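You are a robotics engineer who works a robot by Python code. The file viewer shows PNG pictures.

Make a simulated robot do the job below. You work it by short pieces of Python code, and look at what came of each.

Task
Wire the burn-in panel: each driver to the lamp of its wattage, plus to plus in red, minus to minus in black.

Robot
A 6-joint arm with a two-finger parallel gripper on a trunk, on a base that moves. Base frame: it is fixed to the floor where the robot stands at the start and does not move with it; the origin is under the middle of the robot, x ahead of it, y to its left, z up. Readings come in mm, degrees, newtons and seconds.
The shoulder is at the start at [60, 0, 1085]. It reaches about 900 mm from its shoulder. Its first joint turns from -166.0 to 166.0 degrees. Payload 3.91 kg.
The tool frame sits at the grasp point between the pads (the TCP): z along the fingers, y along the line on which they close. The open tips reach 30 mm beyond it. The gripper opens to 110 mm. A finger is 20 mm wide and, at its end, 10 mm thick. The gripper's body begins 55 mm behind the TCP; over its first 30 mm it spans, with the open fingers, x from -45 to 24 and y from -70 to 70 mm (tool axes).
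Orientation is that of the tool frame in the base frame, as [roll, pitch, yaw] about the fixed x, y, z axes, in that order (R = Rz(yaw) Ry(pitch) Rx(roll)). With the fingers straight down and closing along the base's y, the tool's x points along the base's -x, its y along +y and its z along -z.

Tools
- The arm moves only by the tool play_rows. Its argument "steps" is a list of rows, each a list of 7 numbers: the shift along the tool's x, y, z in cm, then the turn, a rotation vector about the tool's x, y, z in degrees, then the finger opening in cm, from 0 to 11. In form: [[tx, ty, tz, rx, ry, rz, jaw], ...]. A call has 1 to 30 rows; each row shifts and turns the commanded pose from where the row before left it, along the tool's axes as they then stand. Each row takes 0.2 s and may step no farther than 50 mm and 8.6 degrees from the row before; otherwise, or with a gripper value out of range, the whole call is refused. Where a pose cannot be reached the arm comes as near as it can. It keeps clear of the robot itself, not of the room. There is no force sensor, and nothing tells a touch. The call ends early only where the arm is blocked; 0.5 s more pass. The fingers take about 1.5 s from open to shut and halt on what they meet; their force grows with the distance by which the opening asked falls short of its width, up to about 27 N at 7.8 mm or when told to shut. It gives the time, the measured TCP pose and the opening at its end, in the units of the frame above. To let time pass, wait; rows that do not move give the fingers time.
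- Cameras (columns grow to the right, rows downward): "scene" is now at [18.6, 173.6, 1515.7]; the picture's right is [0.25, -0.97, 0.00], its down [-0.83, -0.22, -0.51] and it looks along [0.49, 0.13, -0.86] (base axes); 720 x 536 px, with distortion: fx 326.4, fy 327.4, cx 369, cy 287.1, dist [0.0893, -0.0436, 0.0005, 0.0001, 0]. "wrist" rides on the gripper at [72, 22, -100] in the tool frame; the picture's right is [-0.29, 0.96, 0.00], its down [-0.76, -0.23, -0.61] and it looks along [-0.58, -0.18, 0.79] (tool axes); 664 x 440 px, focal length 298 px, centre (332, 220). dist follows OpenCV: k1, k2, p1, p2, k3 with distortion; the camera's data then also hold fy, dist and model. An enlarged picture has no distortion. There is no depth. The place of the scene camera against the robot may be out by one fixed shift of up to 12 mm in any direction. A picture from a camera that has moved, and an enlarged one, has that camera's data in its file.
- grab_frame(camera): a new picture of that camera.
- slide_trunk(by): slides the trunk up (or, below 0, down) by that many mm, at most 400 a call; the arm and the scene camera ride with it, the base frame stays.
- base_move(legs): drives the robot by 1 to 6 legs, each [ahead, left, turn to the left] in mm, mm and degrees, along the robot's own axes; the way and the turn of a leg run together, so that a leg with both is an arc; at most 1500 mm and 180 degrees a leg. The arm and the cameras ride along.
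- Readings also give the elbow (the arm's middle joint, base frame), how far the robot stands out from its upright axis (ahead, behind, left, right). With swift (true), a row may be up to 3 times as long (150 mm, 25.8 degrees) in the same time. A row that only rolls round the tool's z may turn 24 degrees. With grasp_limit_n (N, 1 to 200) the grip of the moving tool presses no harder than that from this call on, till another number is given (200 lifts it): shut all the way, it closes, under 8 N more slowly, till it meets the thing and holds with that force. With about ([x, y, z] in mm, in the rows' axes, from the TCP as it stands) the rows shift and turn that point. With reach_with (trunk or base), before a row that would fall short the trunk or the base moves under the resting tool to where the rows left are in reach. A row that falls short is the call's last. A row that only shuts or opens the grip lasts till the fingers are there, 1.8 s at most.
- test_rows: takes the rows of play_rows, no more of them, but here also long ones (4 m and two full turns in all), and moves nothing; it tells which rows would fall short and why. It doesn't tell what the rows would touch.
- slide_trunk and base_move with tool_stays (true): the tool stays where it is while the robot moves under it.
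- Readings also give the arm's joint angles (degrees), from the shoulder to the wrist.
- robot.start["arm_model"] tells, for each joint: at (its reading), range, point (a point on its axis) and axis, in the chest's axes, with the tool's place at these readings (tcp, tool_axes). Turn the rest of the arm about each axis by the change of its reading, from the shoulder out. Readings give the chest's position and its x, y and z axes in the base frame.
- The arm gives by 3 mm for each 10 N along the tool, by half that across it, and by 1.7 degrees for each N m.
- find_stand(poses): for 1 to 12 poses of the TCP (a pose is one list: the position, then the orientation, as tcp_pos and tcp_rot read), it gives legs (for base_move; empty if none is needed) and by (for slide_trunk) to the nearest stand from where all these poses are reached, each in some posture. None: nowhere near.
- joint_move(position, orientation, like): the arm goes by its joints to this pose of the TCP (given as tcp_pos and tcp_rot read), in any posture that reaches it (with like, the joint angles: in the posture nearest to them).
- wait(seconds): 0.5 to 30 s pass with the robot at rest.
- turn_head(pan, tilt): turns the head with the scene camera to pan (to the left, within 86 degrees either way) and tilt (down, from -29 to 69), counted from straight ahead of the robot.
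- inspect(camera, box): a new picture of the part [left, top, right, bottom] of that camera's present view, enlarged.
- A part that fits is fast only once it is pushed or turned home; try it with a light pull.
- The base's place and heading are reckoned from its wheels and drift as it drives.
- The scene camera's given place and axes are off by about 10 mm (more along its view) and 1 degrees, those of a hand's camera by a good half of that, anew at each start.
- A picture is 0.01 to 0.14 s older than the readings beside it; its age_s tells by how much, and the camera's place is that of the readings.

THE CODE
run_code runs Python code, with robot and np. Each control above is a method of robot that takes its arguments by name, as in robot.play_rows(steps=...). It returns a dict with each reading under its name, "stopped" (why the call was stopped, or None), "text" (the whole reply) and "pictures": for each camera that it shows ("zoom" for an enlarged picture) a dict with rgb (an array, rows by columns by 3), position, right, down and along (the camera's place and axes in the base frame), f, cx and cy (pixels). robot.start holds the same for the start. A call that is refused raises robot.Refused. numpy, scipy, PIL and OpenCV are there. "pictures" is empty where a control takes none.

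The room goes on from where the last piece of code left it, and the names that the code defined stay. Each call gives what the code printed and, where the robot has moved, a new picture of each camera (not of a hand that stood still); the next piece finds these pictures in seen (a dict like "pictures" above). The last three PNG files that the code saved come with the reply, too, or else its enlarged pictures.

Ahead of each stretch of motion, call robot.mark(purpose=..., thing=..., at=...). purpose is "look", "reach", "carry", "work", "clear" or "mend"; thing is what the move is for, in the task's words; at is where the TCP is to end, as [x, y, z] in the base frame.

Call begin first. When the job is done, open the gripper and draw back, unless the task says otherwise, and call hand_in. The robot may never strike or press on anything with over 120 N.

Request:
begin()

```text
The code runs in /workdir/runs/start0.
time_s: 0.0
tcp_pos: [291.4, -188.3, 1229.4]
tcp_rot: [180.0, 0.0, -180.0]
grip_width: 110.1
joint angles: [39.2, -1.4, 0.0, 88.5, 0.0, 92.9, -39.2]
elbow: [29.2, 24.5, 1448.7]
trunk travel left (down, up): [-525.0, 65.0]
robot x, y, heading: [1.0, 3.7, -0.0]
stands out: [345.0, 296.0, 296.0, 296.0]
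chest position: [0.9, 0.2, 1085.3]
chest axes: [[1.0, 0.0, 0.0], [0.0, 1.0, -0.0002], [0.0, 0.0002, 1.0]]
head pan, tilt: [14.6, 59.3]
at 0 s; pictures: scene, wrist
```

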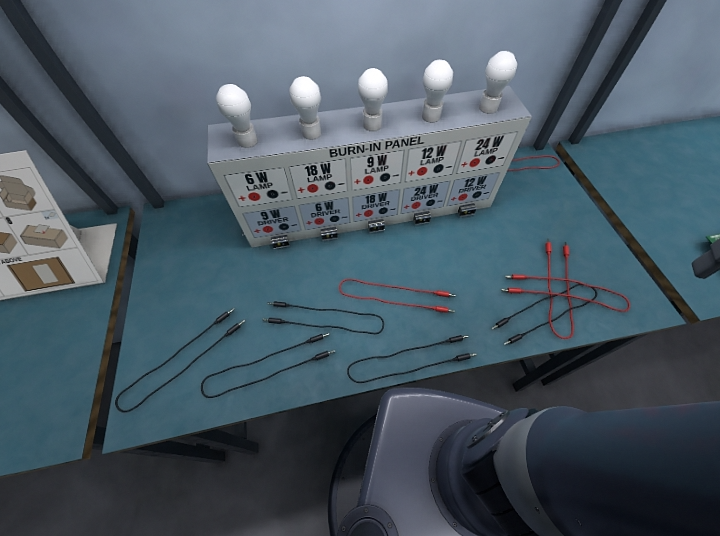

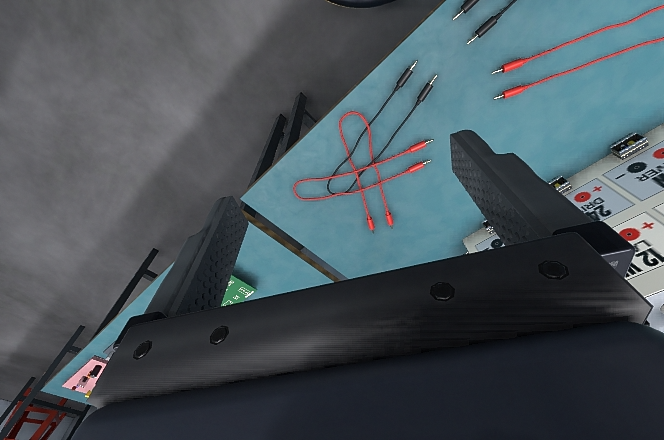

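```python
import json
s=robot.start
for k,v in s.items():
    if k=='pictures':
        for c,p in v.items():
            print(c,{a:(b if a!='rgb' else b.shape) for a,b in p.items()})
    else: print(k,v)
r=robot.inspect(camera='scene',box=[200,100,380,260])
r=robot.inspect(camera='scene',box=[360,90,580,250])
r=robot.inspect(camera='scene',box=[470,220,650,360])
```

```text
stopped None
text time_s: 0.0
tcp_pos: [291.4, -188.3, 1229.4]
tcp_rot: [180.0, 0.0, -180.0]
grip_width: 110.1
joint angles: [39.2, -1.4, 0.0, 88.5, 0.0, 92.9, -39.2]
elbow: [29.2, 24.5, 1448.7]
trunk travel left (down, up): [-525.0, 65.0]
robot x, y, heading: [1.0, 3.7, -0.0]
stands out: [345.0, 296.0, 296.0, 296.0]
chest position: [0.9, 0.2, 1085.3]
chest axes: [[1.0, 0.0, 0.0], [0.0, 1.0, -0.0002], [0.0, 0.0002, 1.0]]
head pan, tilt: [14.6, 59.3]
time_s 0.0
tcp_pos [291.4, -188.3, 1229.4]
tcp_rot [180.0, 0.0, -180.0]
grip_width 110.1
joint angles [39.2, -1.4, 0.0, 88.5, 0.0, 92.9, -39.2]
elbow [29.2, 24.5, 1448.7]
trunk travel left (down, up) [-525.0, 65.0]
robot x, y, heading [1.0, 3.7, -0.0]
stands out [345.0, 296.0, 296.0, 296.0]
chest position [0.9, 0.2, 1085.3]
chest axes [[1.0, 0.0, 0.0], [0.0, 1.0, -0.0002], [0.0, 0.0002, 1.0]]
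head pan, tilt [14.6, 59.3]
scene {'position': array([  18.6,  173.6, 1515.7]), 'right': array([ 2.520e-01, -9.677e-01,  2.000e-04]), 'down': array([-0.8324, -0.2169, -0.5099]), 'along': array([ 0.4935,  0.1283, -0.8602]), 'f': 326.4, 'cx': 369.0, 'cy': 287.1, 'fy': 327.4, 'dist': array([ 0.0893, -0.0436,  0.0005,  0.0001,  0.    ]), 'model': 'radial', 'age_s': 0.03, 'rgb': (536, 720, 3)}
wrist {'position': array([ 219.7, -165.8, 1328.5]), 'right': array([2.916e-01, 9.565e-01, 7.000e-04]), 'down': array([ 0.7593, -0.2319,  0.6081]), 'along': array([ 0.5819, -0.1768, -0.7938]), 'f': 298.5, 'cx': 332.0, 'cy': 220.0, 'age_s': 0.032, 'rgb': (440, 664, 3)}
arm_model {'at': [39.17, -1.42, 0.0, 88.55, 0.0, 92.87, -39.17], 'range': [[-164.0, 164.0], [-84.0, 118.0], [0.0, 0.0], [2.0, 152.0], [-164.0, 164.0], [-115.0, 115.0], [-172.0, 172.0]], 'point': [[60.0, -0.2, -165.5], [60.0, -0.2, 0.2], [57.9, 1.5, 109.3], [29.7, 24.3, 363.3], [114.1, -44.4, 338.7], [291.1, -188.6, 350.2], [291.1, -188.6, 280.2]], 'axis': [[0.0, 0.0002, -1.0], [0.6316, 0.7753, 0.0002], [0.0, 0.0, 0.0], [0.6316, 0.7753, 0.0002], [0.7743, -0.6308, 0.05], [0.6316, 0.7753, 0.0001], [0.0, 0.0001, -1.0]], 'slides': [False, False, False, False, False, False, False], 'tcp': [291.1, -188.5, 145.2], 'tool_axes': [[-1.0, 0.0001, 0.0], [0.0001, 1.0, 0.0001], [0.0, 0.0001, -1.0]]}
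at 0 s; pictures: 002_zoom.png, 003_zoom.png, 004_zoom.png
```

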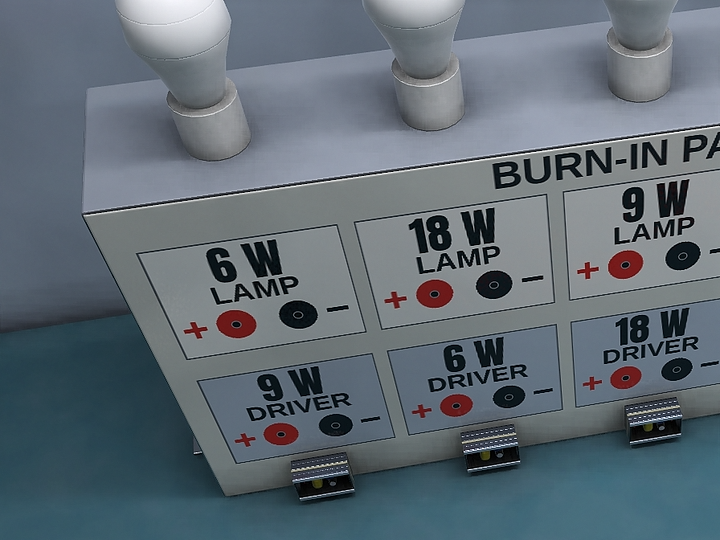

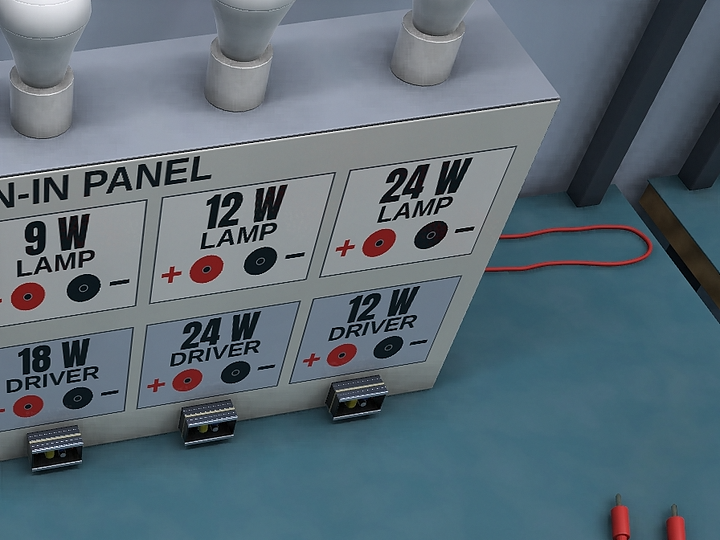

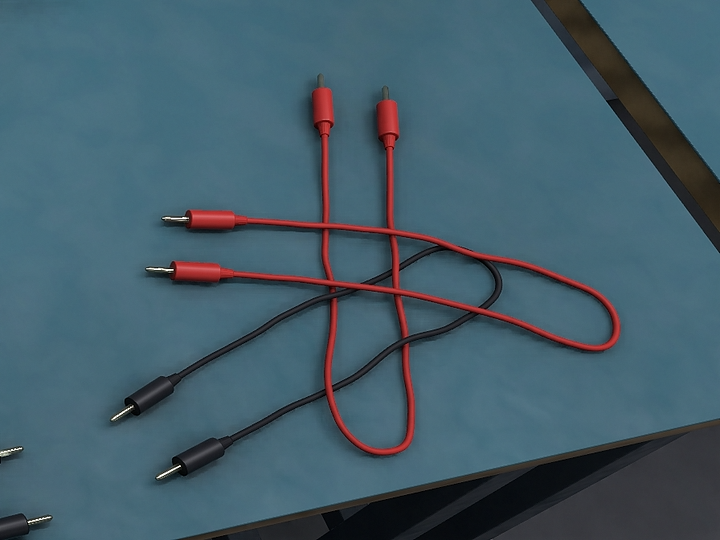

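```python
r=robot.inspect(camera='scene',box=[100,280,350,430])
r=robot.inspect(camera='scene',box=[320,260,500,400])
r=robot.inspect(camera='scene',box=[480,110,600,200])
```

```text
at 0 s; pictures: 005_zoom.png, 006_zoom.png, 007_zoom.png
```

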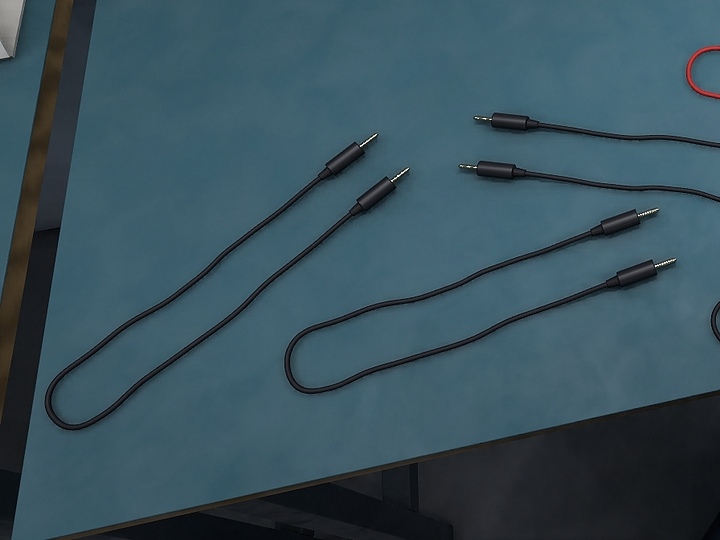

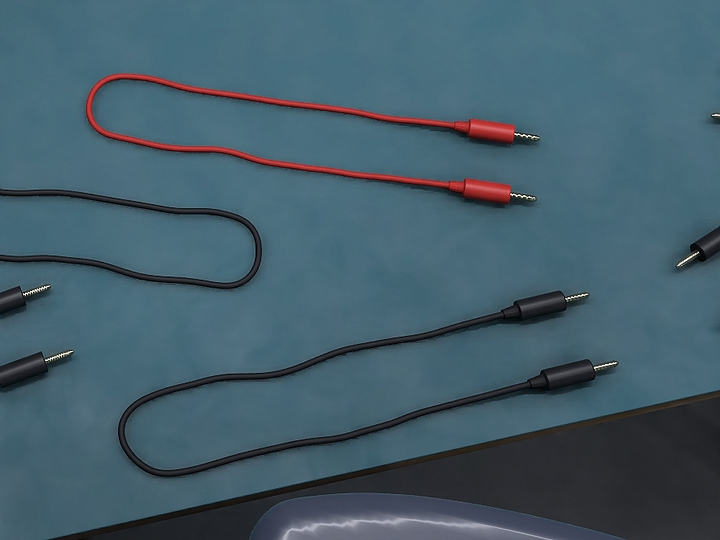

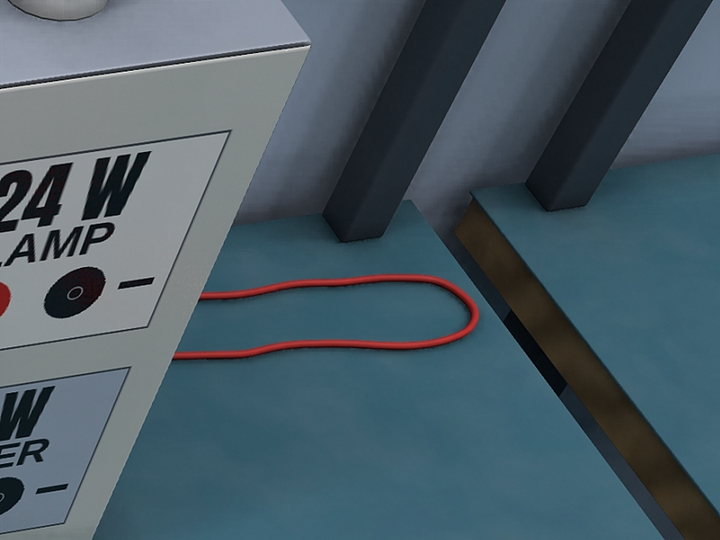

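```python
r=robot.inspect(camera='scene',box=[0,130,240,330])
r=robot.inspect(camera='scene',box=[540,100,720,340])
r=robot.inspect(camera='wrist',box=[200,0,664,300])
```

```text
at 0 s; pictures: 008_zoom.png, 009_zoom.png, 010_zoom.png
```

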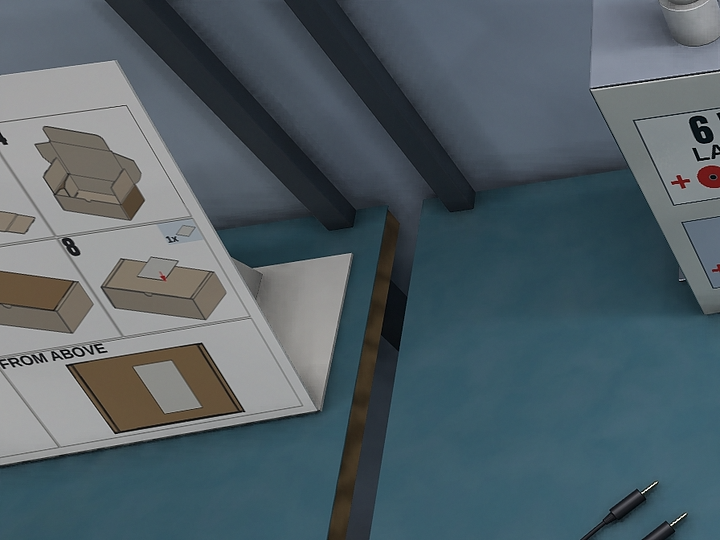

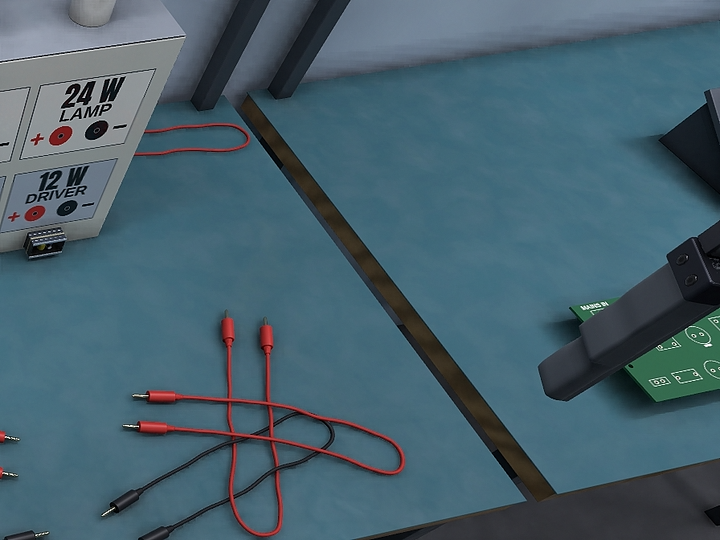

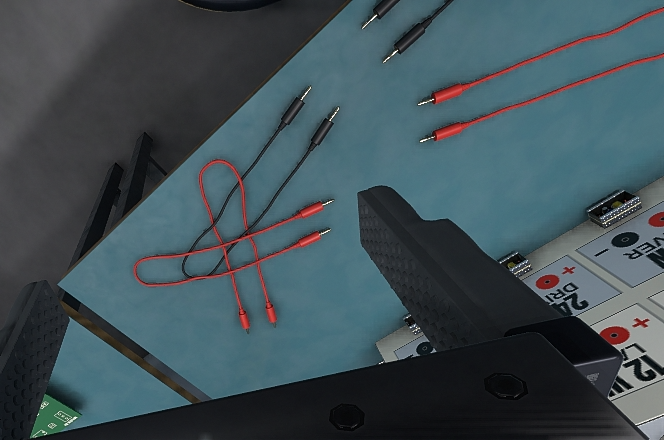

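```python
import cv2
from PIL import Image
from scipy.spatial.transform import Rotation as Rot
np.set_printoptions(precision=1,suppress=True,linewidth=150)
def ray(p,u,v):
    fy=p.get('fy',p['f'])
    if 'dist' in p and p['dist'] is not None and np.any(p['dist']):
        K=np.array([[p['f'],0,p['cx']],[0,fy,p['cy']],[0,0,1.]])
        x,y=cv2.undistortPointsIter(np.array([[[u,v]]],float),K,np.array(p['dist'],float),None,None,(3,50,1e-9))[0,0]
    else:
        x=(u-p['cx'])/p['f']; y=(v-p['cy'])/fy
    d=np.array(p['along'])+x*np.array(p['right'])+y*np.array(p['down'])
    return np.array(p['position'],float),d/np.linalg.norm(d)
def proj(p,P):
    q=np.array(P,float)-p['position']
    z=q@p['along']; x=q@p['right']/z; y=q@p['down']/z
    if 'dist' in p and p['dist'] is not None and np.any(p['dist']):
        k1,k2,p1,p2,k3=p['dist']; r2=x*x+y*y; g=1+k1*r2+k2*r2*r2+k3*r2**3
        x,y=x*g+2*p1*x*y+p2*(r2+2*x*x), y*g+p1*(r2+2*y*y)+2*p2*x*y
    return np.array([p['cx']+p['f']*x,p['cy']+p.get('fy',p['f'])*y])
def tri(rays):
    A=np.zeros((3,3));b=np.zeros(3)
    for o,d in rays:
        M=np.eye(3)-np.outer(d,d);A+=M;b+=M@o
    P=np.linalg.solve(A,b)
    return P,[float(np.linalg.norm(np.cross(P-o,d))) for o,d in rays]
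def hitz(p,u,v,z):
    o,d=ray(p,u,v); return o+d*(z-o[2])/d[2]
def hitp(p,u,v,P0,n):
    o,d=ray(p,u,v); return o+d*((np.array(P0)-o)@n)/(d@n)
def zoom(cam,box):
    return robot.inspect(camera=cam,box=[int(b) for b in box])['pictures']['zoom']
S0=robot.start['pictures']['scene'];W0=robot.start['pictures']['wrist']
zs=zoom('scene',[470,220,650,360]); zw=zoom('wrist',[200,0,664,300])
print({a:b for a,b in zs.items() if a!='rgb'})
zc=zoom('scene',[320,260,500,400]); zp=zoom('scene',[360,90,580,250])
for n,a,b in [('r1',(163,218),(333,200)),('r2',(147,270),(330,229)),('k1',(111,421),(310,86)),('k2',(156,478),(338,106)),('r3',(320,75),(248,334)),('r4',(385,87),(274,328))]:
    print(n,tri([ray(zs,*a),ray(zw,*b)]))
print(tri([ray(zs,147,270),ray(zw,333,200)]),tri([ray(zs,163,218),ray(zw,330,229)]))
print(tri([ray(zs,111,421),ray(zw,338,106)]),tri([ray(zs,156,478),ray(zw,310,86)]))
print(tri([ray(zs,320,75),ray(zw,274,328)]),tri([ray(zs,385,87),ray(zw,248,334)]))
print('24drv+',tri([ray(zp,187,380),ray(zw,547,282)]))
print('12lamp+',tri([ray(zp,206,269),ray(zw,615,336)]))
print('18drv-',tri([ray(zp,77,398),ray(zw,624,240)]))
```

```text
{'position': array([  18.6,  173.6, 1515.7]), 'right': array([ 0.3, -1. ,  0. ]), 'down': array([-0.8, -0.2, -0.5]), 'along': array([ 0.5,  0.1, -0.9]), 'f': 1277.7, 'cx': -363.8, 'cy': 258.9, 'age_s': 0.03}
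r1 (array([493.7, -45.6, 832.4]), [26.20316820385747, 26.203168203857246])
r2 (array([537. , -52.9, 763.3]), [6.334412231365482, 6.334412231365364])
k1 (array([370.9, -43.3, 784.6]), [29.324941015267257, 29.3249410152674])
k2 (array([355.7, -44.6, 827.7]), [7.590729239534447, 7.590729239534403])
r3 (array([ 804.6, -211. ,  668. ]), [14.879557640007159, 14.879557640007192])
r4 (array([ 625.4, -160.8,  866.7]), [7.902155110287763, 7.9021551102877785])
(array([496.8, -45.4, 793.8]), [10.350967029443387, 10.350967029443327]) (array([539.3, -53.2, 793.6]), [11.19513992581379, 11.195139925813903])
(array([381.1, -29.8, 799.2]), [10.18787765840505, 10.187877658405194]) (array([350.6, -58. , 800.7]), [10.026388769538016, 10.026388769538062])
(array([ 702.3, -159.4,  781.3]), [10.821823277995906, 10.821823277995739]) (array([ 700.7, -203.6,  783.4]), [10.86896110055537, 10.868961100555342])
24drv+ (array([678.2, 212.5, 843.3]), [10.987172914833884, 10.987172914833689])
12lamp+ (array([676.4, 213.1, 958.9]), [10.03433960208113, 10.034339602080987])
18drv- (array([637.4, 295.8, 841.8]), [10.919137726247794, 10.919137726247781])
at 0 s; pictures: 012_zoom.png, 013_zoom.png, 014_zoom.png
```

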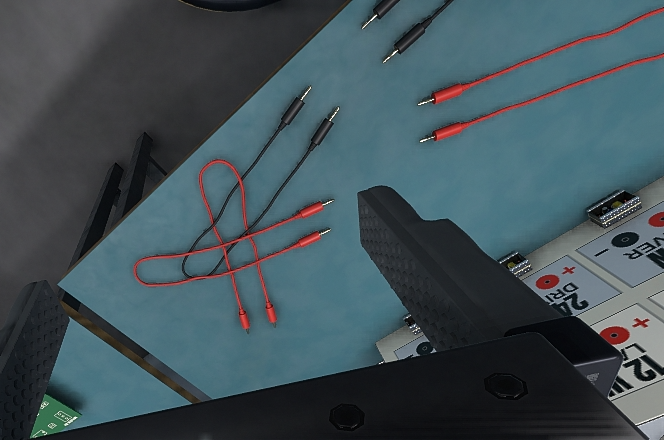

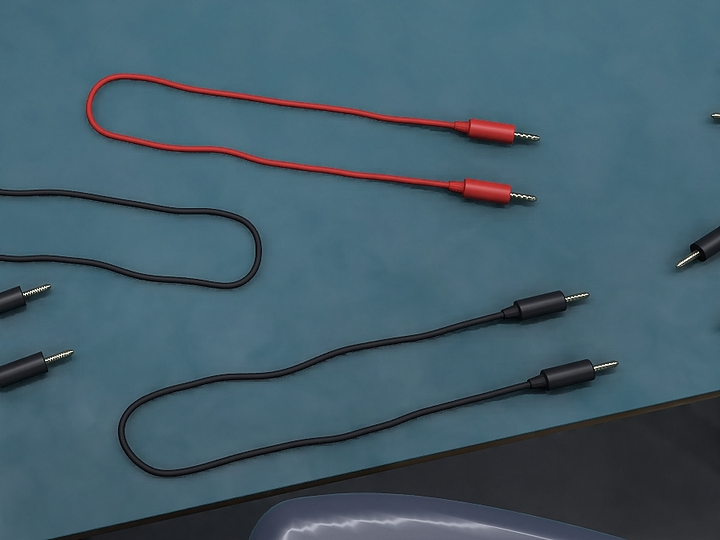

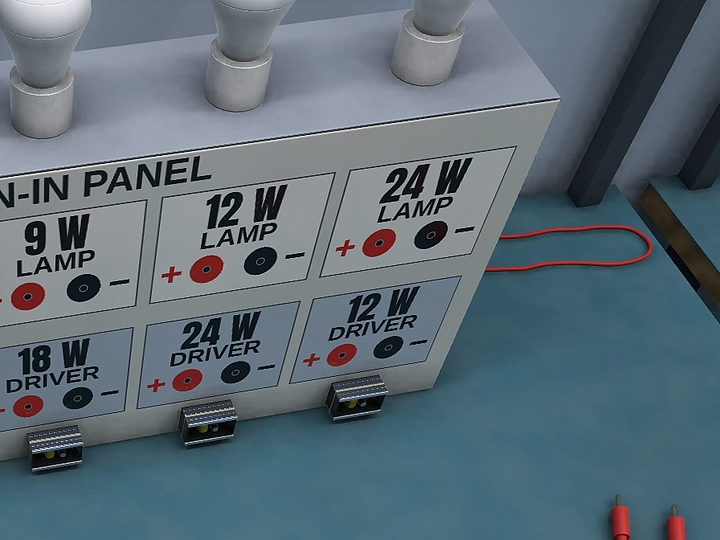

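```python
def projN(p,P):
    q=np.asarray(P,float)-p['position']
    z=q@p['along']; x=q@p['right']/z; y=q@p['down']/z
    if 'dist' in p and p['dist'] is not None and np.any(p['dist']):
        k1,k2,p1,p2,k3=p['dist']; r2=x*x+y*y; g=1+k1*r2+k2*r2*r2+k3*r2**3
        x,y=x*g+2*p1*x*y+p2*(r2+2*x*x), y*g+p1*(r2+2*y*y)+2*p2*x*y
    return np.stack([p['cx']+p['f']*x,p['cy']+p.get('fy',p['f'])*y],-1)
def topdown(p,z,xr,yr,s=1.0,name='top.png'):
    xs=np.arange(xr[1],xr[0],-s); ys=np.arange(yr[1],yr[0],-s)
    X,Y=np.meshgrid(xs,ys,indexing='ij')
    uv=projN(p,np.stack([X,Y,np.full_like(X,z)],-1)).astype(np.float32)
    im=cv2.remap(p['rgb'],uv[...,0],uv[...,1],cv2.INTER_CUBIC)
    im=np.ascontiguousarray(im)
    for x in range(int(np.ceil(xr[0]/100))*100,xr[1],100):
        i=int((xr[1]-x)/s); cv2.line(im,(0,i),(im.shape[1],i),(255,255,0),1); cv2.putText(im,str(x),(2,i-2),0,0.4,(255,255,0))
    for y in range(int(np.ceil(yr[0]/100))*100,yr[1],100):
        j=int((yr[1]-y)/s); cv2.line(im,(j,0),(j,im.shape[0]),(255,255,0),1); cv2.putText(im,str(y),(j+2,12),0,0.4,(255,255,0))
    Image.fromarray(im).save(name)
topdown(S0,790.,(-100,1200),(-500,1000),1.3)
for n,uv in dict(benchFL=(104,452),benchFR=(688,322),benchBR=(556,145),benchBL=(141,207),panL=(252,246),panR=(492,207)).items(): print(n,hitz(S0,*uv,790))
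```

```text
benchFL [-49.3 682.8 790. ]
benchFR [ 531.6 -462.   790. ]
benchBR [1123.8 -183.   790. ]
benchBL [529.3 991.5 790. ]
panL [480.8 627.2 790. ]
panR [793.9  -2.1 790. ]
at 0 s; pictures: top.png
```

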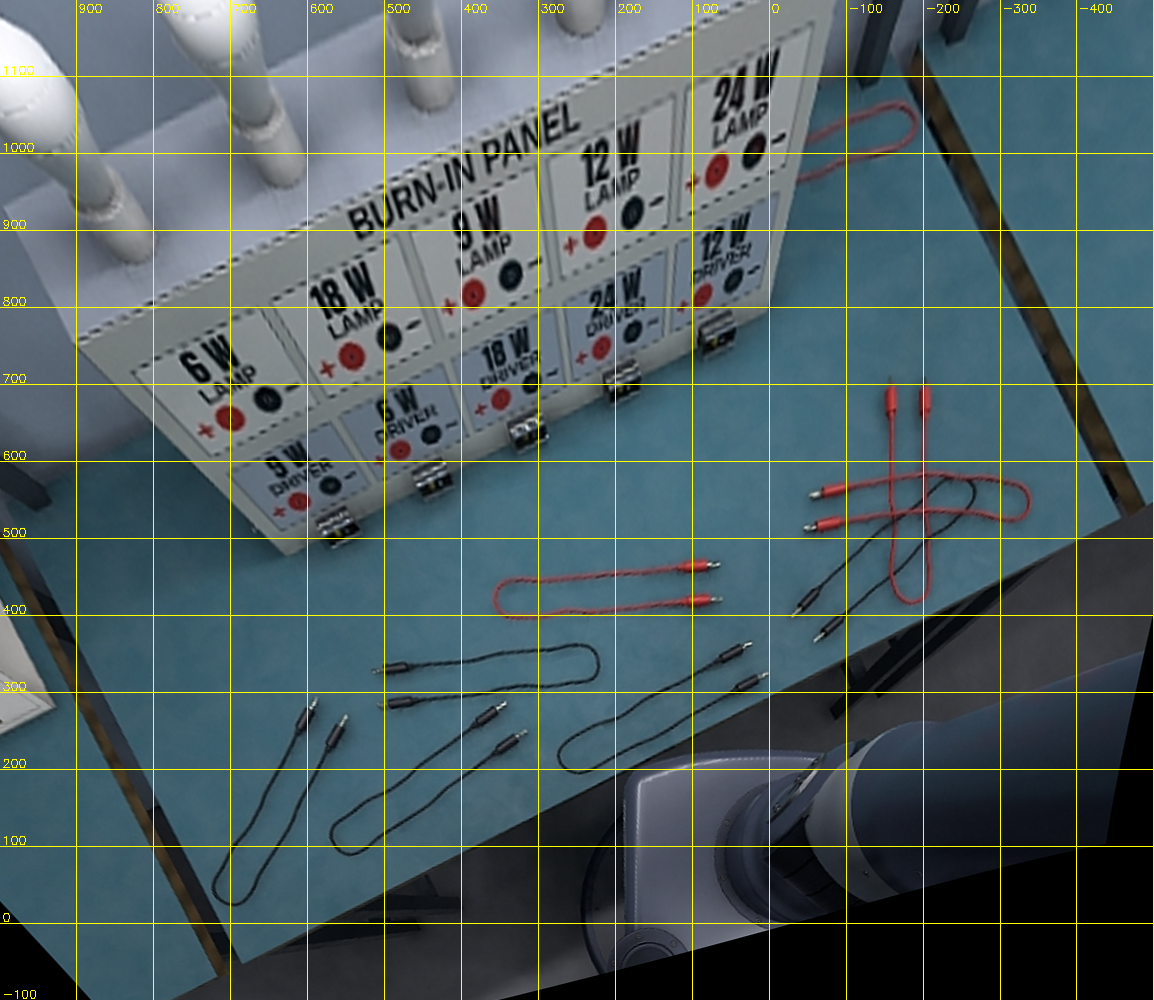

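```python
a=np.radians(26.7); N=np.array([np.cos(a),np.sin(a),0]); T=np.array([-np.sin(a),np.cos(a),0]); Z=np.array([0,0,1.])
def B(P): P=np.asarray(P); return np.array([P@N,P@T,P[2]])
zl=zoom('scene',[200,100,380,260])
P0=710*N
for n,p,uv in [('TL',zl,(83,214)),('BL',zl,(226,494)),('TR',zp,(559,99)),('BR',zp,(435,387)),('L1+',zl,(236,324)),('L1-',zl,(298,314)),('L2+',zl,(434,293)),('D1+',zl,(281,434)),('D1-',zl,(335,425)),('L5+',zp,(379,242)),('L5-',zp,(430,234)),('D5+',zp,(341,355)),('D5-',zp,(388,347))]:
    print(n,B(hitp(p,*uv,P0,N)))
zt=hitp(zl,83,214,P0,N)[2]
print('back TL',B(hitz(zl,88,89,zt)))
print('chest',[hitz(S0,*uv,920) for uv in [(388,390),(440,392),(505,410),(362,500)]])
print('feet',[B(hitz(S0,*uv,30)) for uv in [(258,448),(225,457),(517,385),(545,385),(620,343)]])
z1=zoom('scene',[535,268,605,328]); z2=zoom('scene',[400,180,450,230]); z3=zoom('scene',[425,280,465,320])
```

```text
TL [ 710.   347.8 1061.5]
BL [710.  345.7 788.5]
TR [ 710.  -354.1 1064.2]
BR [ 710.  -356.7  790.3]
L1+ [710.  287.2 960.8]
L1- [710.  245.3 961.4]
L2+ [710.  151.8 962.1]
D1+ [710.  286.5 847.3]
D1- [710.  245.3 847.7]
L5+ [ 710.  -253.1  964. ]
L5- [ 710.  -293.7  964.4]
D5+ [ 710.  -252.3  850.1]
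D5- [ 710.  -294.   850.7]
back TL [ 834.3  348.3 1061.5]
chest [array([164. , 176.5, 920. ]), array([184.4,  87.2, 920. ]), array([184.1, -22.8, 920. ]), array([ -0.3, 179.4, 920. ])]
feet [array([316.8, 554.9,  30. ]), array([314.3, 681.5,  30. ]), array([ 329.5, -571.9,   30. ]), array([ 306.3, -690.1,   30. ]), array([  417.1, -1116.2,    30. ])]
at 0 s; pictures: 016_zoom.png, 017_zoom.png, 018_zoom.png
```

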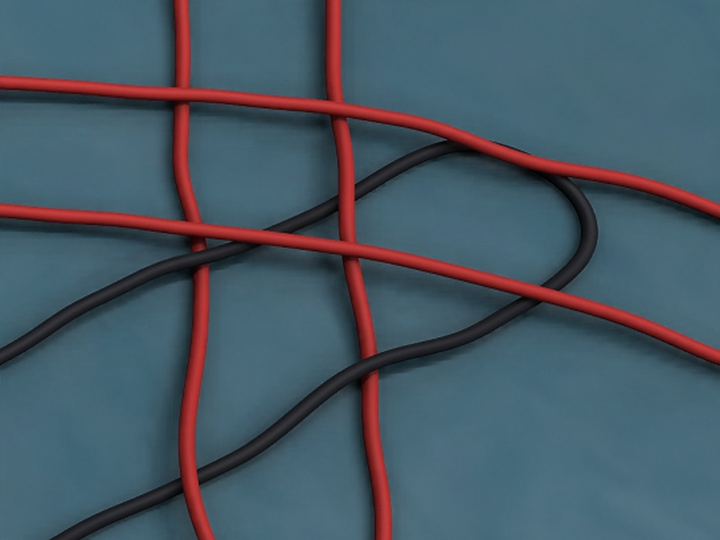

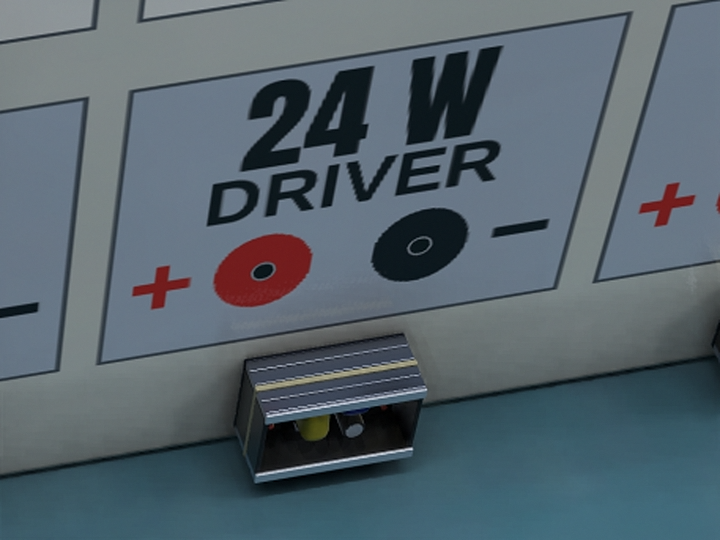

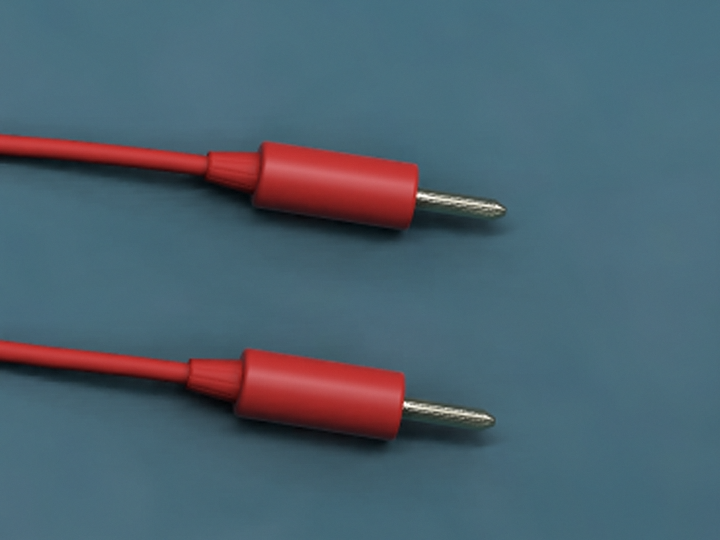

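```python
zb=zoom('scene',[480,110,600,200])
for uv in [(478,315),(400,278),(300,284),(202,296),(420,346),(300,345),(174,355),(342,241),(383,237),(412,200),(235,226)]: print(uv,B(hitz(zb,*uv,792)))
pts=[hitz(z3,*uv,797) for uv in [(507,210),(416,198),(255,176),(207,167),(340,152),(332,218)]]
print([np.linalg.norm(pts[0]-q) for q in pts[1:4]],np.linalg.norm(pts[4]-pts[5]))
for uv in [(243,360),(405,333),(255,417),(427,388),(254,484),(413,455)]: print(uv,B(hitp(z2,*uv,P0,N)),B(hitz(z2,*uv,790)),B(hitz(z2,*uv,815)))
print([B(hitp(z2,*uv,P0,N)) for uv in [(213,278),(312,262),(251,272),(276,268),(255,271),(272,269)]])
zq=zoom('scene',[215,195,275,255])
zr=zoom('scene',[130,100,290,230])
```

```text
(478, 315) [ 838.6 -636.7  792. ]
(400, 278) [ 875.  -609.9  792. ]
(300, 284) [ 881.8 -554.4  792. ]
(202, 296) [ 883.9 -498.2  792. ]
(420, 346) [ 822.5 -594.6  792. ]
(300, 345) [ 836.6 -532.6  792. ]
(174, 355) [ 843.4 -463.9  792. ]
(342, 241) [ 910.2 -593.2  792. ]
(383, 237) [ 908.5 -616.9  792. ]
(412, 200) [ 934.5 -647.8  792. ]
(235, 226) [ 934.4 -540.8  792. ]
[np.float64(16.77720717828473), np.float64(46.598236796865436), np.float64(55.554893329425056)] 14.467062773782443
(243, 360) [ 710.  -117.   817.4] [ 734.1 -127.4  790. ] [ 712.1 -117.9  815. ]
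(405, 333) [ 710.  -161.2  817.6] [ 734.4 -173.4  790. ] [ 712.3 -162.4  815. ]
(255, 417) [ 710.  -123.2  794.3] [ 713.7 -124.8  790. ] [ 692.3 -115.5  815. ]
(427, 388) [ 710.  -171.2  794.6] [ 713.9 -173.2  790. ] [ 692.6 -162.2  815. ]
(254, 484) [ 710.  -126.4  766.9] [ 691. -118.  790.] [ 670.5 -108.8  815. ]
(413, 455) [ 710.  -171.7  768. ] [ 691.9 -162.3  790. ] [ 671.3 -151.6  815. ]
[array([ 710. , -105.2,  849.6]), array([ 710. , -131.3,  849.7]), array([ 710. , -115.2,  849.6]), array([ 710. , -121.8,  849.6]), array([ 710. , -116.2,  849.7]), array([ 710. , -120.7,  849.5])]
at 0 s; pictures: 019_zoom.png, 020_zoom.png, 021_zoom.png
```

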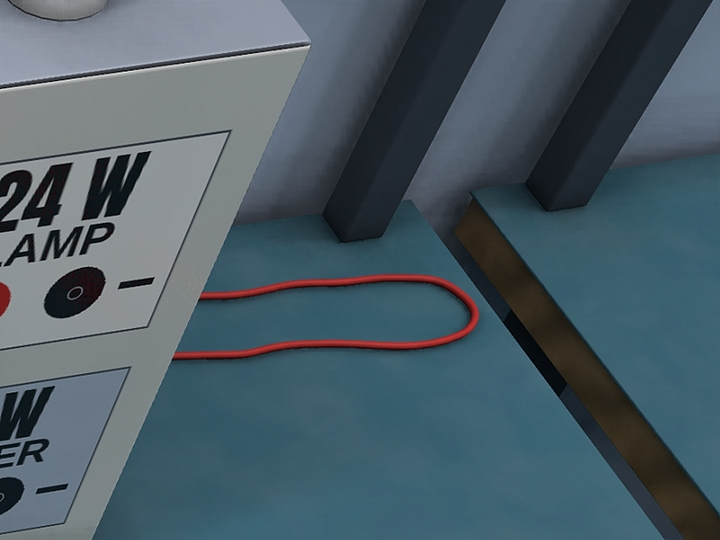

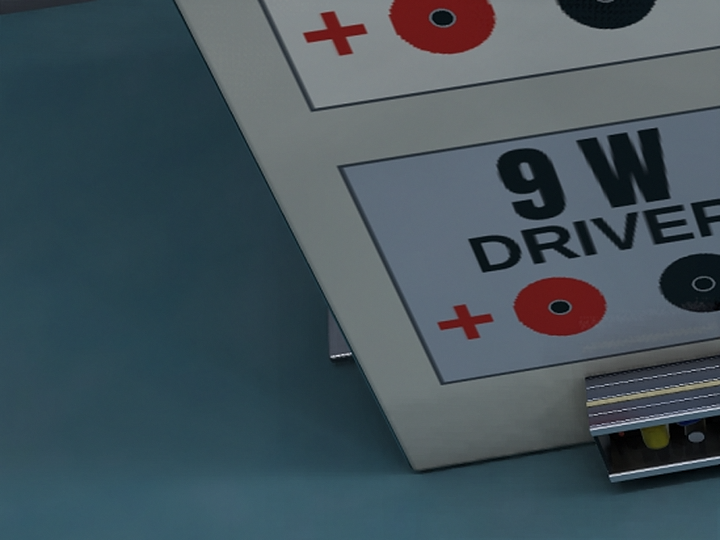

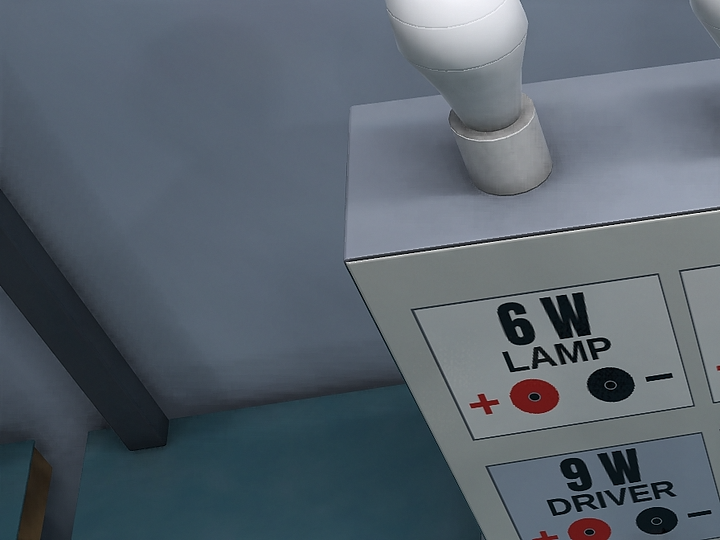

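```python
robot.mark(purpose='look',thing='fifth red lead',at=[291,-188,1229])
r=robot.turn_head(pan=26.7,tilt=25)
print(r['text'])
```

```text
time_s: 1.4
tcp_pos: [291.4, -188.3, 1229.4]
tcp_rot: [180.0, 0.0, -180.0]
grip_width: 110.1
joint angles: [39.2, -1.4, 0.0, 88.5, 0.0, 92.9, -39.2]
elbow: [29.2, 24.5, 1448.7]
trunk travel left (down, up): [-525.0, 65.0]
robot x, y, heading: [1.0, 3.7, -0.0]
stands out: [345.0, 296.0, 296.0, 296.0]
chest position: [0.9, 0.2, 1085.2]
chest axes: [[1.0, 0.0, 0.0], [0.0, 1.0, -0.0002], [0.0, 0.0002, 1.0]]
head pan, tilt: [26.7, 25.1]
at 1 s; pictures: scene, wrist
```

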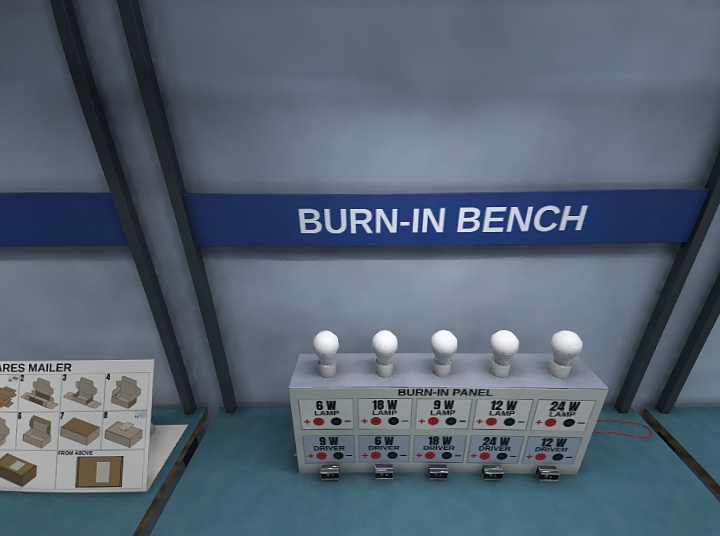

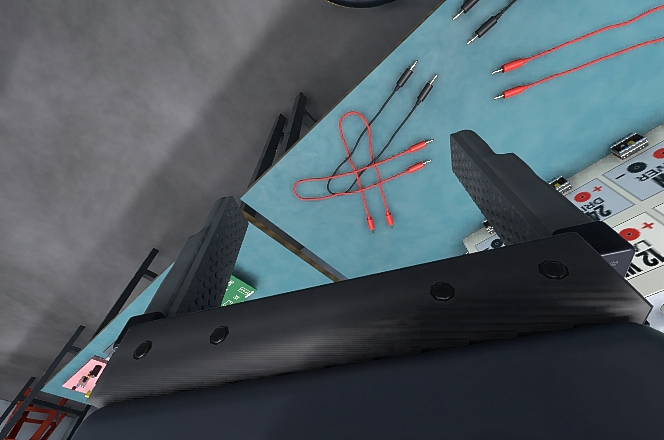

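```python
S1=seen['scene']
AM=robot.start['arm_model']
JP=np.array(AM['point'],float); JA=np.array(AM['axis'],float); J0=np.array(AM['at'],float); JR=np.array(AM['range'],float)
for i in range(7):
    if np.linalg.norm(JA[i])>0: JA[i]/=np.linalg.norm(JA[i])
TCP0=np.array(AM['tcp'],float); TA0=np.array(AM['tool_axes'],float).T
def rodr(ax,deg):
    t=np.radians(deg); K=np.array([[0,-ax[2],ax[1]],[ax[2],0,-ax[0]],[-ax[1],ax[0],0]])
    return np.eye(3)+np.sin(t)*K+(1-np.cos(t))*K@K
IDX=[0,1,3,4,5,6]
def fk(q,full=False):
    R=np.eye(3);p=np.zeros(3);pts=[];axs=[]
    for i in range(7):
        pts.append(R@JP[i]+p);axs.append(R@JA[i])
        if i==2: continue
        Ri=rodr(JA[i],q[i]-J0[i]); p=p+R@(JP[i]-Ri@JP[i]); R=R@Ri
    if full: return R@TCP0+p,R@TA0,np.array(pts),np.array(axs)
    return R@TCP0+p,R@TA0
def ik(P,R,q0,it=60,lim=True):
    q=np.array(q0,float)
    for k in range(it):
        p,r,pts,axs=fk(q,True)
        e=np.r_[P-p,200*Rot.from_matrix(R@r.T).as_rotvec()]
        if np.linalg.norm(e)<0.05: break
        J=np.array([np.r_[np.cross(axs[i],p-pts[i]),200*axs[i]] for i in IDX]).T
        dq=np.degrees(J.T@np.linalg.solve(J@J.T+25*np.eye(6),e))
        m=np.abs(dq).max()
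        if m>20: dq*=20/m
        q[IDX]+=dq
        if lim: q=np.clip(q,JR[:,0],JR[:,1])
    return q,np.linalg.norm(e)
print(fk(J0,True)[2]); 
print(fk([0,0,0,0,0,0,0],True))
zs1=zoom('scene',[560,370,680,460]); zs2=zoom('scene',[230,380,350,490])
for uv in [(187,193),(200,246),(706,188),(686,242)]: print(B(hitp(S1,*uv,905*N,N)))
for uv in [(325,331),(566,331),(313,342),(338,342)]: print(B(hitp(S1,*uv,772*N,N)))
```

```text
[[  60.    -0.2 -165.5]
 [  60.    -0.2    0.2]
 [  57.9    1.5  109.3]
 [  29.7   24.3  363.3]
 [ 114.1  -44.4  338.7]
 [ 291.1 -188.6  350.2]
 [ 291.1 -188.6  280.2]]
(array([ 59.9,  -0.4, 905.2]), array([[ 1., -0., -0.],
       [ 0.,  1., -0.],
       [ 0.,  0.,  1.]]), array([[  60. ,   -0.2, -165.5],
       [  60. ,   -0.2,    0.2],
       [  60. ,   -0.2,  109.3],
       [  30. ,   -0.4,  364.2],
       [  60. ,   -0.4,  471.6],
       [  59.9,   -0.4,  700.2],
       [  59.9,   -0.4,  770.2]]), array([[ 0.,  0., -1.],
       [-0.,  1.,  0.],
       [ 0.,  0.,  0.],
       [-0.,  1.,  0.],
       [-0., -0.,  1.],
       [ 0.,  1.,  0.],
       [-0., -0.,  1.]]))
[ 905.   572.9 1447.9]
[ 905.   572.5 1324.3]
[ 905.  -579.2 1455.3]
[ 905.  -584.3 1332. ]
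[ 772.   264.6 1165.6]
[ 772.  -279.3 1168.4]
[ 772.   294.1 1135.7]
[ 772.   235.8 1135.4]
at 1 s; pictures: 024_zoom.png, 025_zoom.png
```

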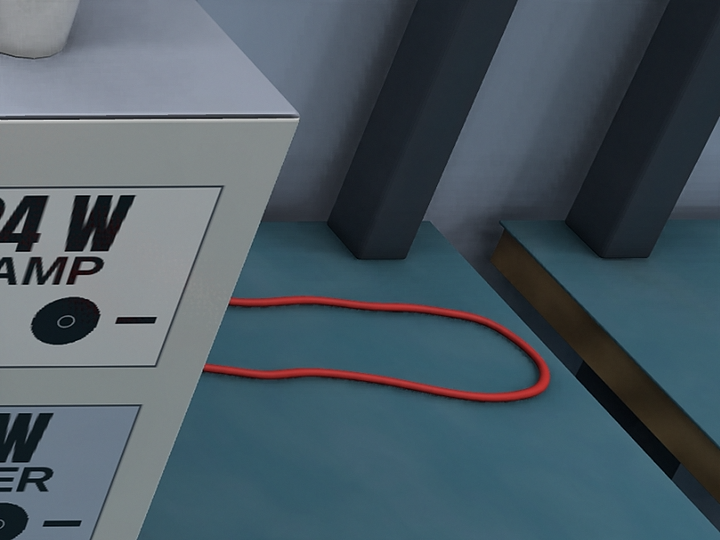

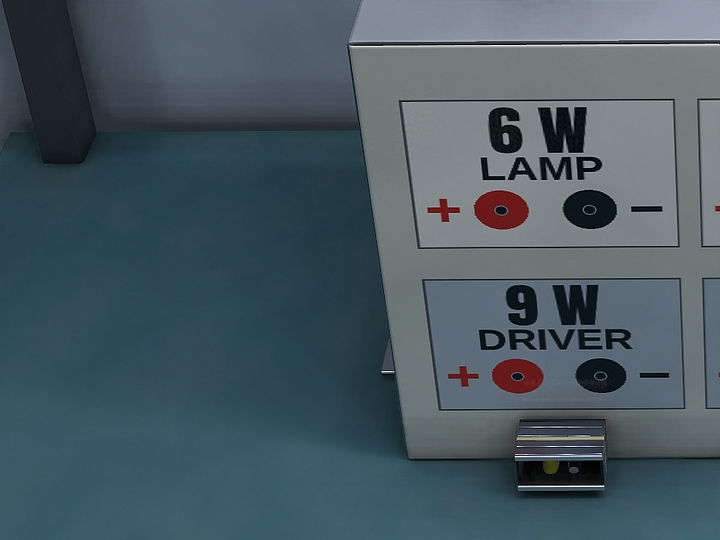

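```python
def state(r):
    global ST
    ST=r; return r
def Rm(rpy): return Rot.from_euler('xyz',rpy,degrees=True).as_matrix()
def rpy(R): return Rot.from_matrix(R).as_euler('xyz',degrees=True)
def leg_to(st,n,t,head):
    x,y,h=st['robot x, y, heading']
    D=(n*N+t*T)[:2]-np.array([x,y]); dh=head-h
    a=np.radians(h+dh/2); c,s_=np.cos(a),np.sin(a)
    v=np.array([c*D[0]+s_*D[1],-s_*D[0]+c*D[1]])/np.sinc(dh/360)
    return [float(v[0]),float(v[1]),float(dh)]
leg=leg_to(r,20,-440,26.7); print(leg)
robot.mark(purpose='reach',thing='red lead behind the panel',at=[555,-420,1229])
r=robot.turn_head(pan=0,tilt=55)
r=state(robot.base_move(legs=[leg]))
print(r['text']); print(B(np.r_[r['robot x, y, heading'][:2],0]))
```

```text
[120.31344933596111, -430.74831391267577, 26.7]
time_s: 9.9
tcp_pos: [545.9, -419.3, 1229.8]
tcp_rot: [-180.0, 0.0, -154.4]
grip_width: 110.1
joint angles: [39.2, -1.4, 0.0, 88.5, 0.0, 92.9, -39.2]
elbow: [218.2, -340.3, 1448.5]
trunk travel left (down, up): [-525.0, 65.0]
robot x, y, heading: [202.7, -374.4, 25.4]
stands out: [345.0, 296.0, 296.0, 296.0]
chest position: [201.8, -375.2, 1083.4]
chest axes: [[0.9018, 0.4321, 0.0], [-0.4321, 0.9018, -0.0002], [-0.0001, 0.0002, 1.0]]
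head pan, tilt: [-0.1, 54.9]
stopped in leg 1: the robot was blocked (the scanner: something stands in the base's way); the commanded pose is now the measured one
[  12.9 -425.6    0. ]
at 10 s; pictures: scene, wrist
```

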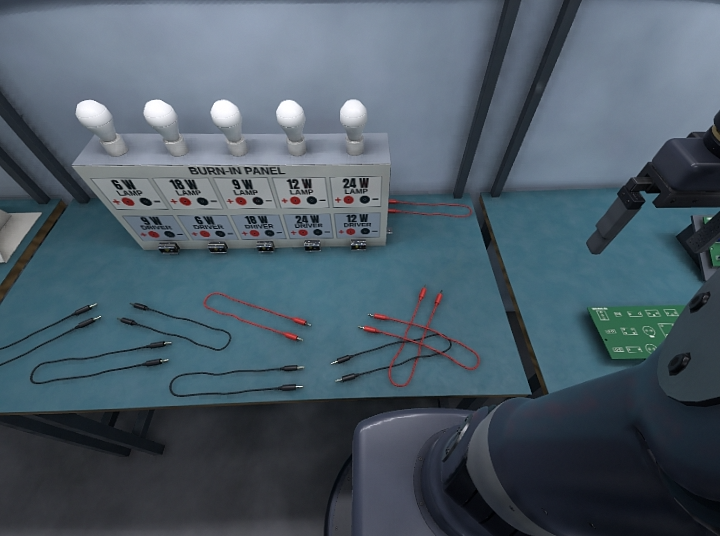

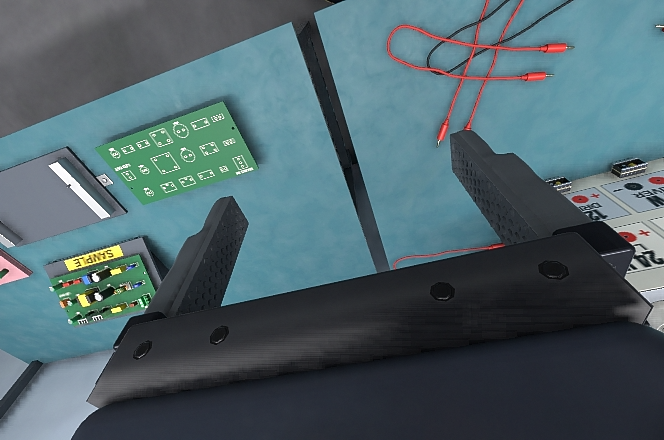

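```python
S2=seen['scene'];W2=seen['wrist']
za=zoom('scene',[370,175,490,265]); zg=zoom('scene',[570,100,720,270]); zf=zoom('wrist',[420,110,664,290])
```

```text
at 10 s; pictures: 029_zoom.png, 030_zoom.png, 031_zoom.png
```

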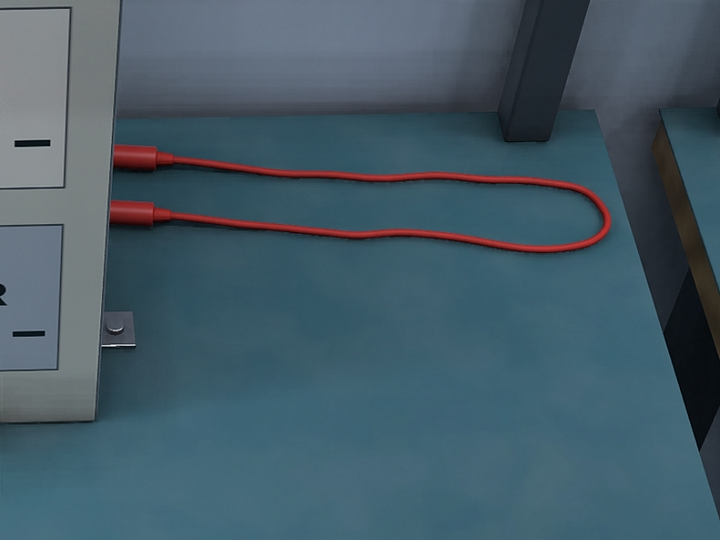

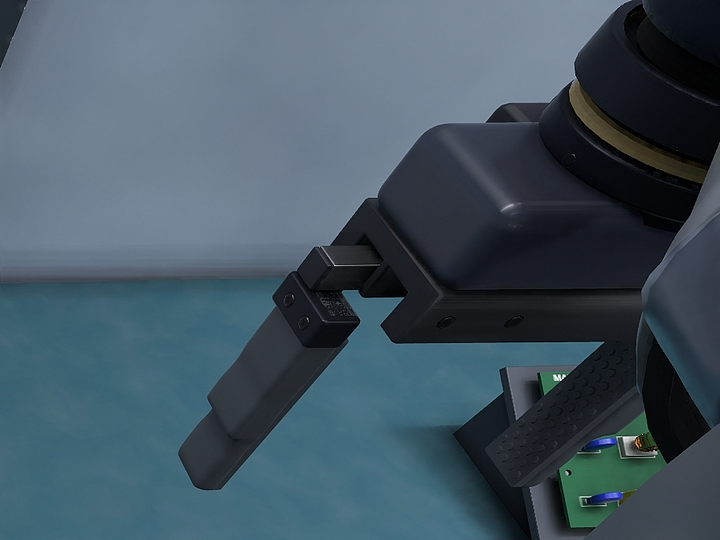

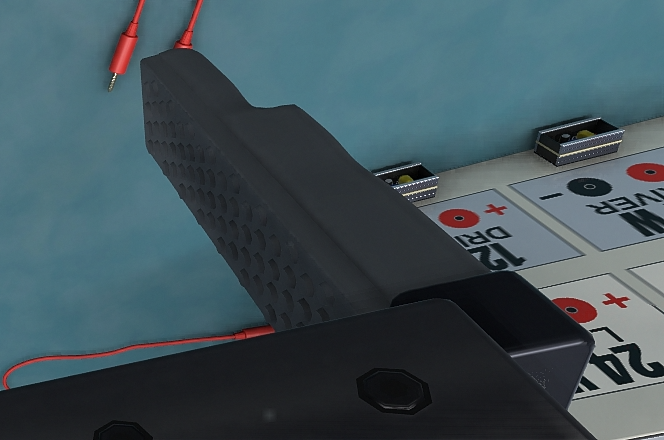

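```python
def chest(st): return np.array(st['chest position'],float),np.array(st['chest axes'],float).T
def FK(q,st=None):
    c,C=chest(st or ST); p,r=fk(q); return c+C@p,C@r
def joints_w(q,st=None):
    c,C=chest(st or ST); return c+fk(q,True)[2]@C.T
def IK(P,R,q0,st=None,**k):
    c,C=chest(st or ST); return ik(C.T@(P-c),C.T@R,q0,**k)
def allIK(P,R,st=None):
    c,C=chest(st or ST); W=C.T@(P-205*R[:,2]-c); az=-np.degrees(np.arctan2(W[1],W[0]-60)); out=[]
    for q5 in (-120,-50,0,50,120):
        for q6 in (-50,50):
            for q7 in (-120,0,120):
                q,e=IK(P,R,[az,35,0,90,q5,q6,q7],st,it=40)
                if e<0.5 and not any(np.abs(q-o).max()<3 for o in out): out.append(q)
    return out
def Bp(n,t,z): return n*N+t*T+z*Z
def RB(yaw,th=50.,roll=0.):
    d=np.cos(np.radians(yaw))*N+np.sin(np.radians(yaw))*T; s_,c_=np.sin(np.radians(th)),np.cos(np.radians(th))
    z=s_*d-c_*Z; x=c_*d+s_*Z; R=np.array([x,np.cross(z,x),z]).T
    return rodr(d,roll)@R
def meas(st=None):
    st=st or ST; return np.array(st['tcp_pos'],float),Rm(st['tcp_rot'])
CMD=list(meas()); JAW=11.0
print(FK(ST['joint angles'])[0],meas()[0])
for uv in [(607,222),(590,243),(545,248),(150,213),(155,158),(598,110),(650,290)]: print(uv,B(hitz(za,*uv,792)))
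print(B(hitz(za,95,421,790)))
CAM=np.array([72,22,-100.])
for yaw in (10,20,30):
    R=RB(yaw); P=Bp(845,-470,1230)-R@CAM
    print(yaw,B(P),B(P+30*R[:,2]),allIK(P,R))
for yaw in (-35,-25,0,10):
  for th in (35,45):
    R=RB(yaw,th); P=Bp(835,-635,797)-27*R[:,2]
    print(yaw,th,allIK(P,R))
```

```text
[ 545.8 -419.6 1228.8] [ 545.9 -419.3 1229.8]
(607, 222) [ 842.7 -618.7  792. ]
(590, 243) [ 826.8 -606.5  792. ]
(545, 248) [ 823.4 -581.9  792. ]
(150, 213) [ 854.7 -374.3  792. ]
(155, 158) [ 898.8 -380.   792. ]
(598, 110) [ 934.1 -631.8  792. ]
(650, 290) [ 791.  -630.9  792. ]
[ 707.2 -337.5  790. ]
10 [ 871.  -443.1 1110.6] [ 893.7 -439.1 1091.3] [array([   2.7,   62.9,    0. ,   27.7, -163.9,  -41.4,  -21.2]), array([  2.7,  62.9,   0. ,  27.7,  16.1,  41.3, 158.8])]
20 [ 866.  -439.  1110.6] [ 887.6 -431.1 1091.3] [array([   4.7,   63.9,    0. ,   25.7, -152.7,  -46.7,  -36.7]), array([  4.7,  63.9,   0. ,  25.8,  27.3,  46.6, 143.3])]
30 [ 860.3 -435.8 1110.6] [ 880.2 -424.3 1091.3] [array([   6.5,   66.3,    0. ,   21.1, -145.1,  -54.7,  -48.3]), array([  6.5,  66.3,   0. ,  21.1,  34.9,  54.7, 131.7])]
-35 35 [array([  10.3,   87.3,    0. ,   22.8,  -21.3,   39.2, -143.4]), array([ 10.3,  87.3,   0. ,  22.8, 158.7, -39.2,  36.6])]
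-35 45 [array([   9.1,   84.3,    0. ,   34.5,  -43.7,   25.4, -121.1]), array([  9.1,  84.3,   0. ,  34.5, 136.3, -25.4,  58.9])]
-25 35 [array([  12.2,   85.6,    0. ,   26.7,  -12.1,   34. , -160.3])]
-25 45 [array([  11.6,   82.7,    0. ,   38.2,  -31. ,   17. , -141.4]), array([ 11.6,  82.7,   0. ,  38.2, 149. , -17.1,  38.6])]
0 35 [array([  17.1,   86.3,    0. ,   24.9, -162.4,  -36.4,  -29.4]), array([ 17.1,  86.3,   0. ,  24.9,  17.6,  36.4, 150.6])]
0 45 [array([  18. ,   83.4,    0. ,   36.5, -140.3,  -21.2,  -51.5]), array([ 18. ,  83.4,   0. ,  36.5,  39.7,  21.2, 128.5])]
10 35 [array([  19. ,   88.9,    0. ,   19.4, -155.2,  -43.3,  -43.9]), array([ 19. ,  88.9,   0. ,  19.4,  24.8,  43.3, 136.1])]
10 45 [array([  20.3,   85.7,    0. ,   31.3, -134. ,  -30.8,  -65. ]), array([ 20.3,  85.7,   0. ,  31.3,  46. ,  30.8, 114.9])]
at 10 s; pictures: none, as the robot has not moved
```

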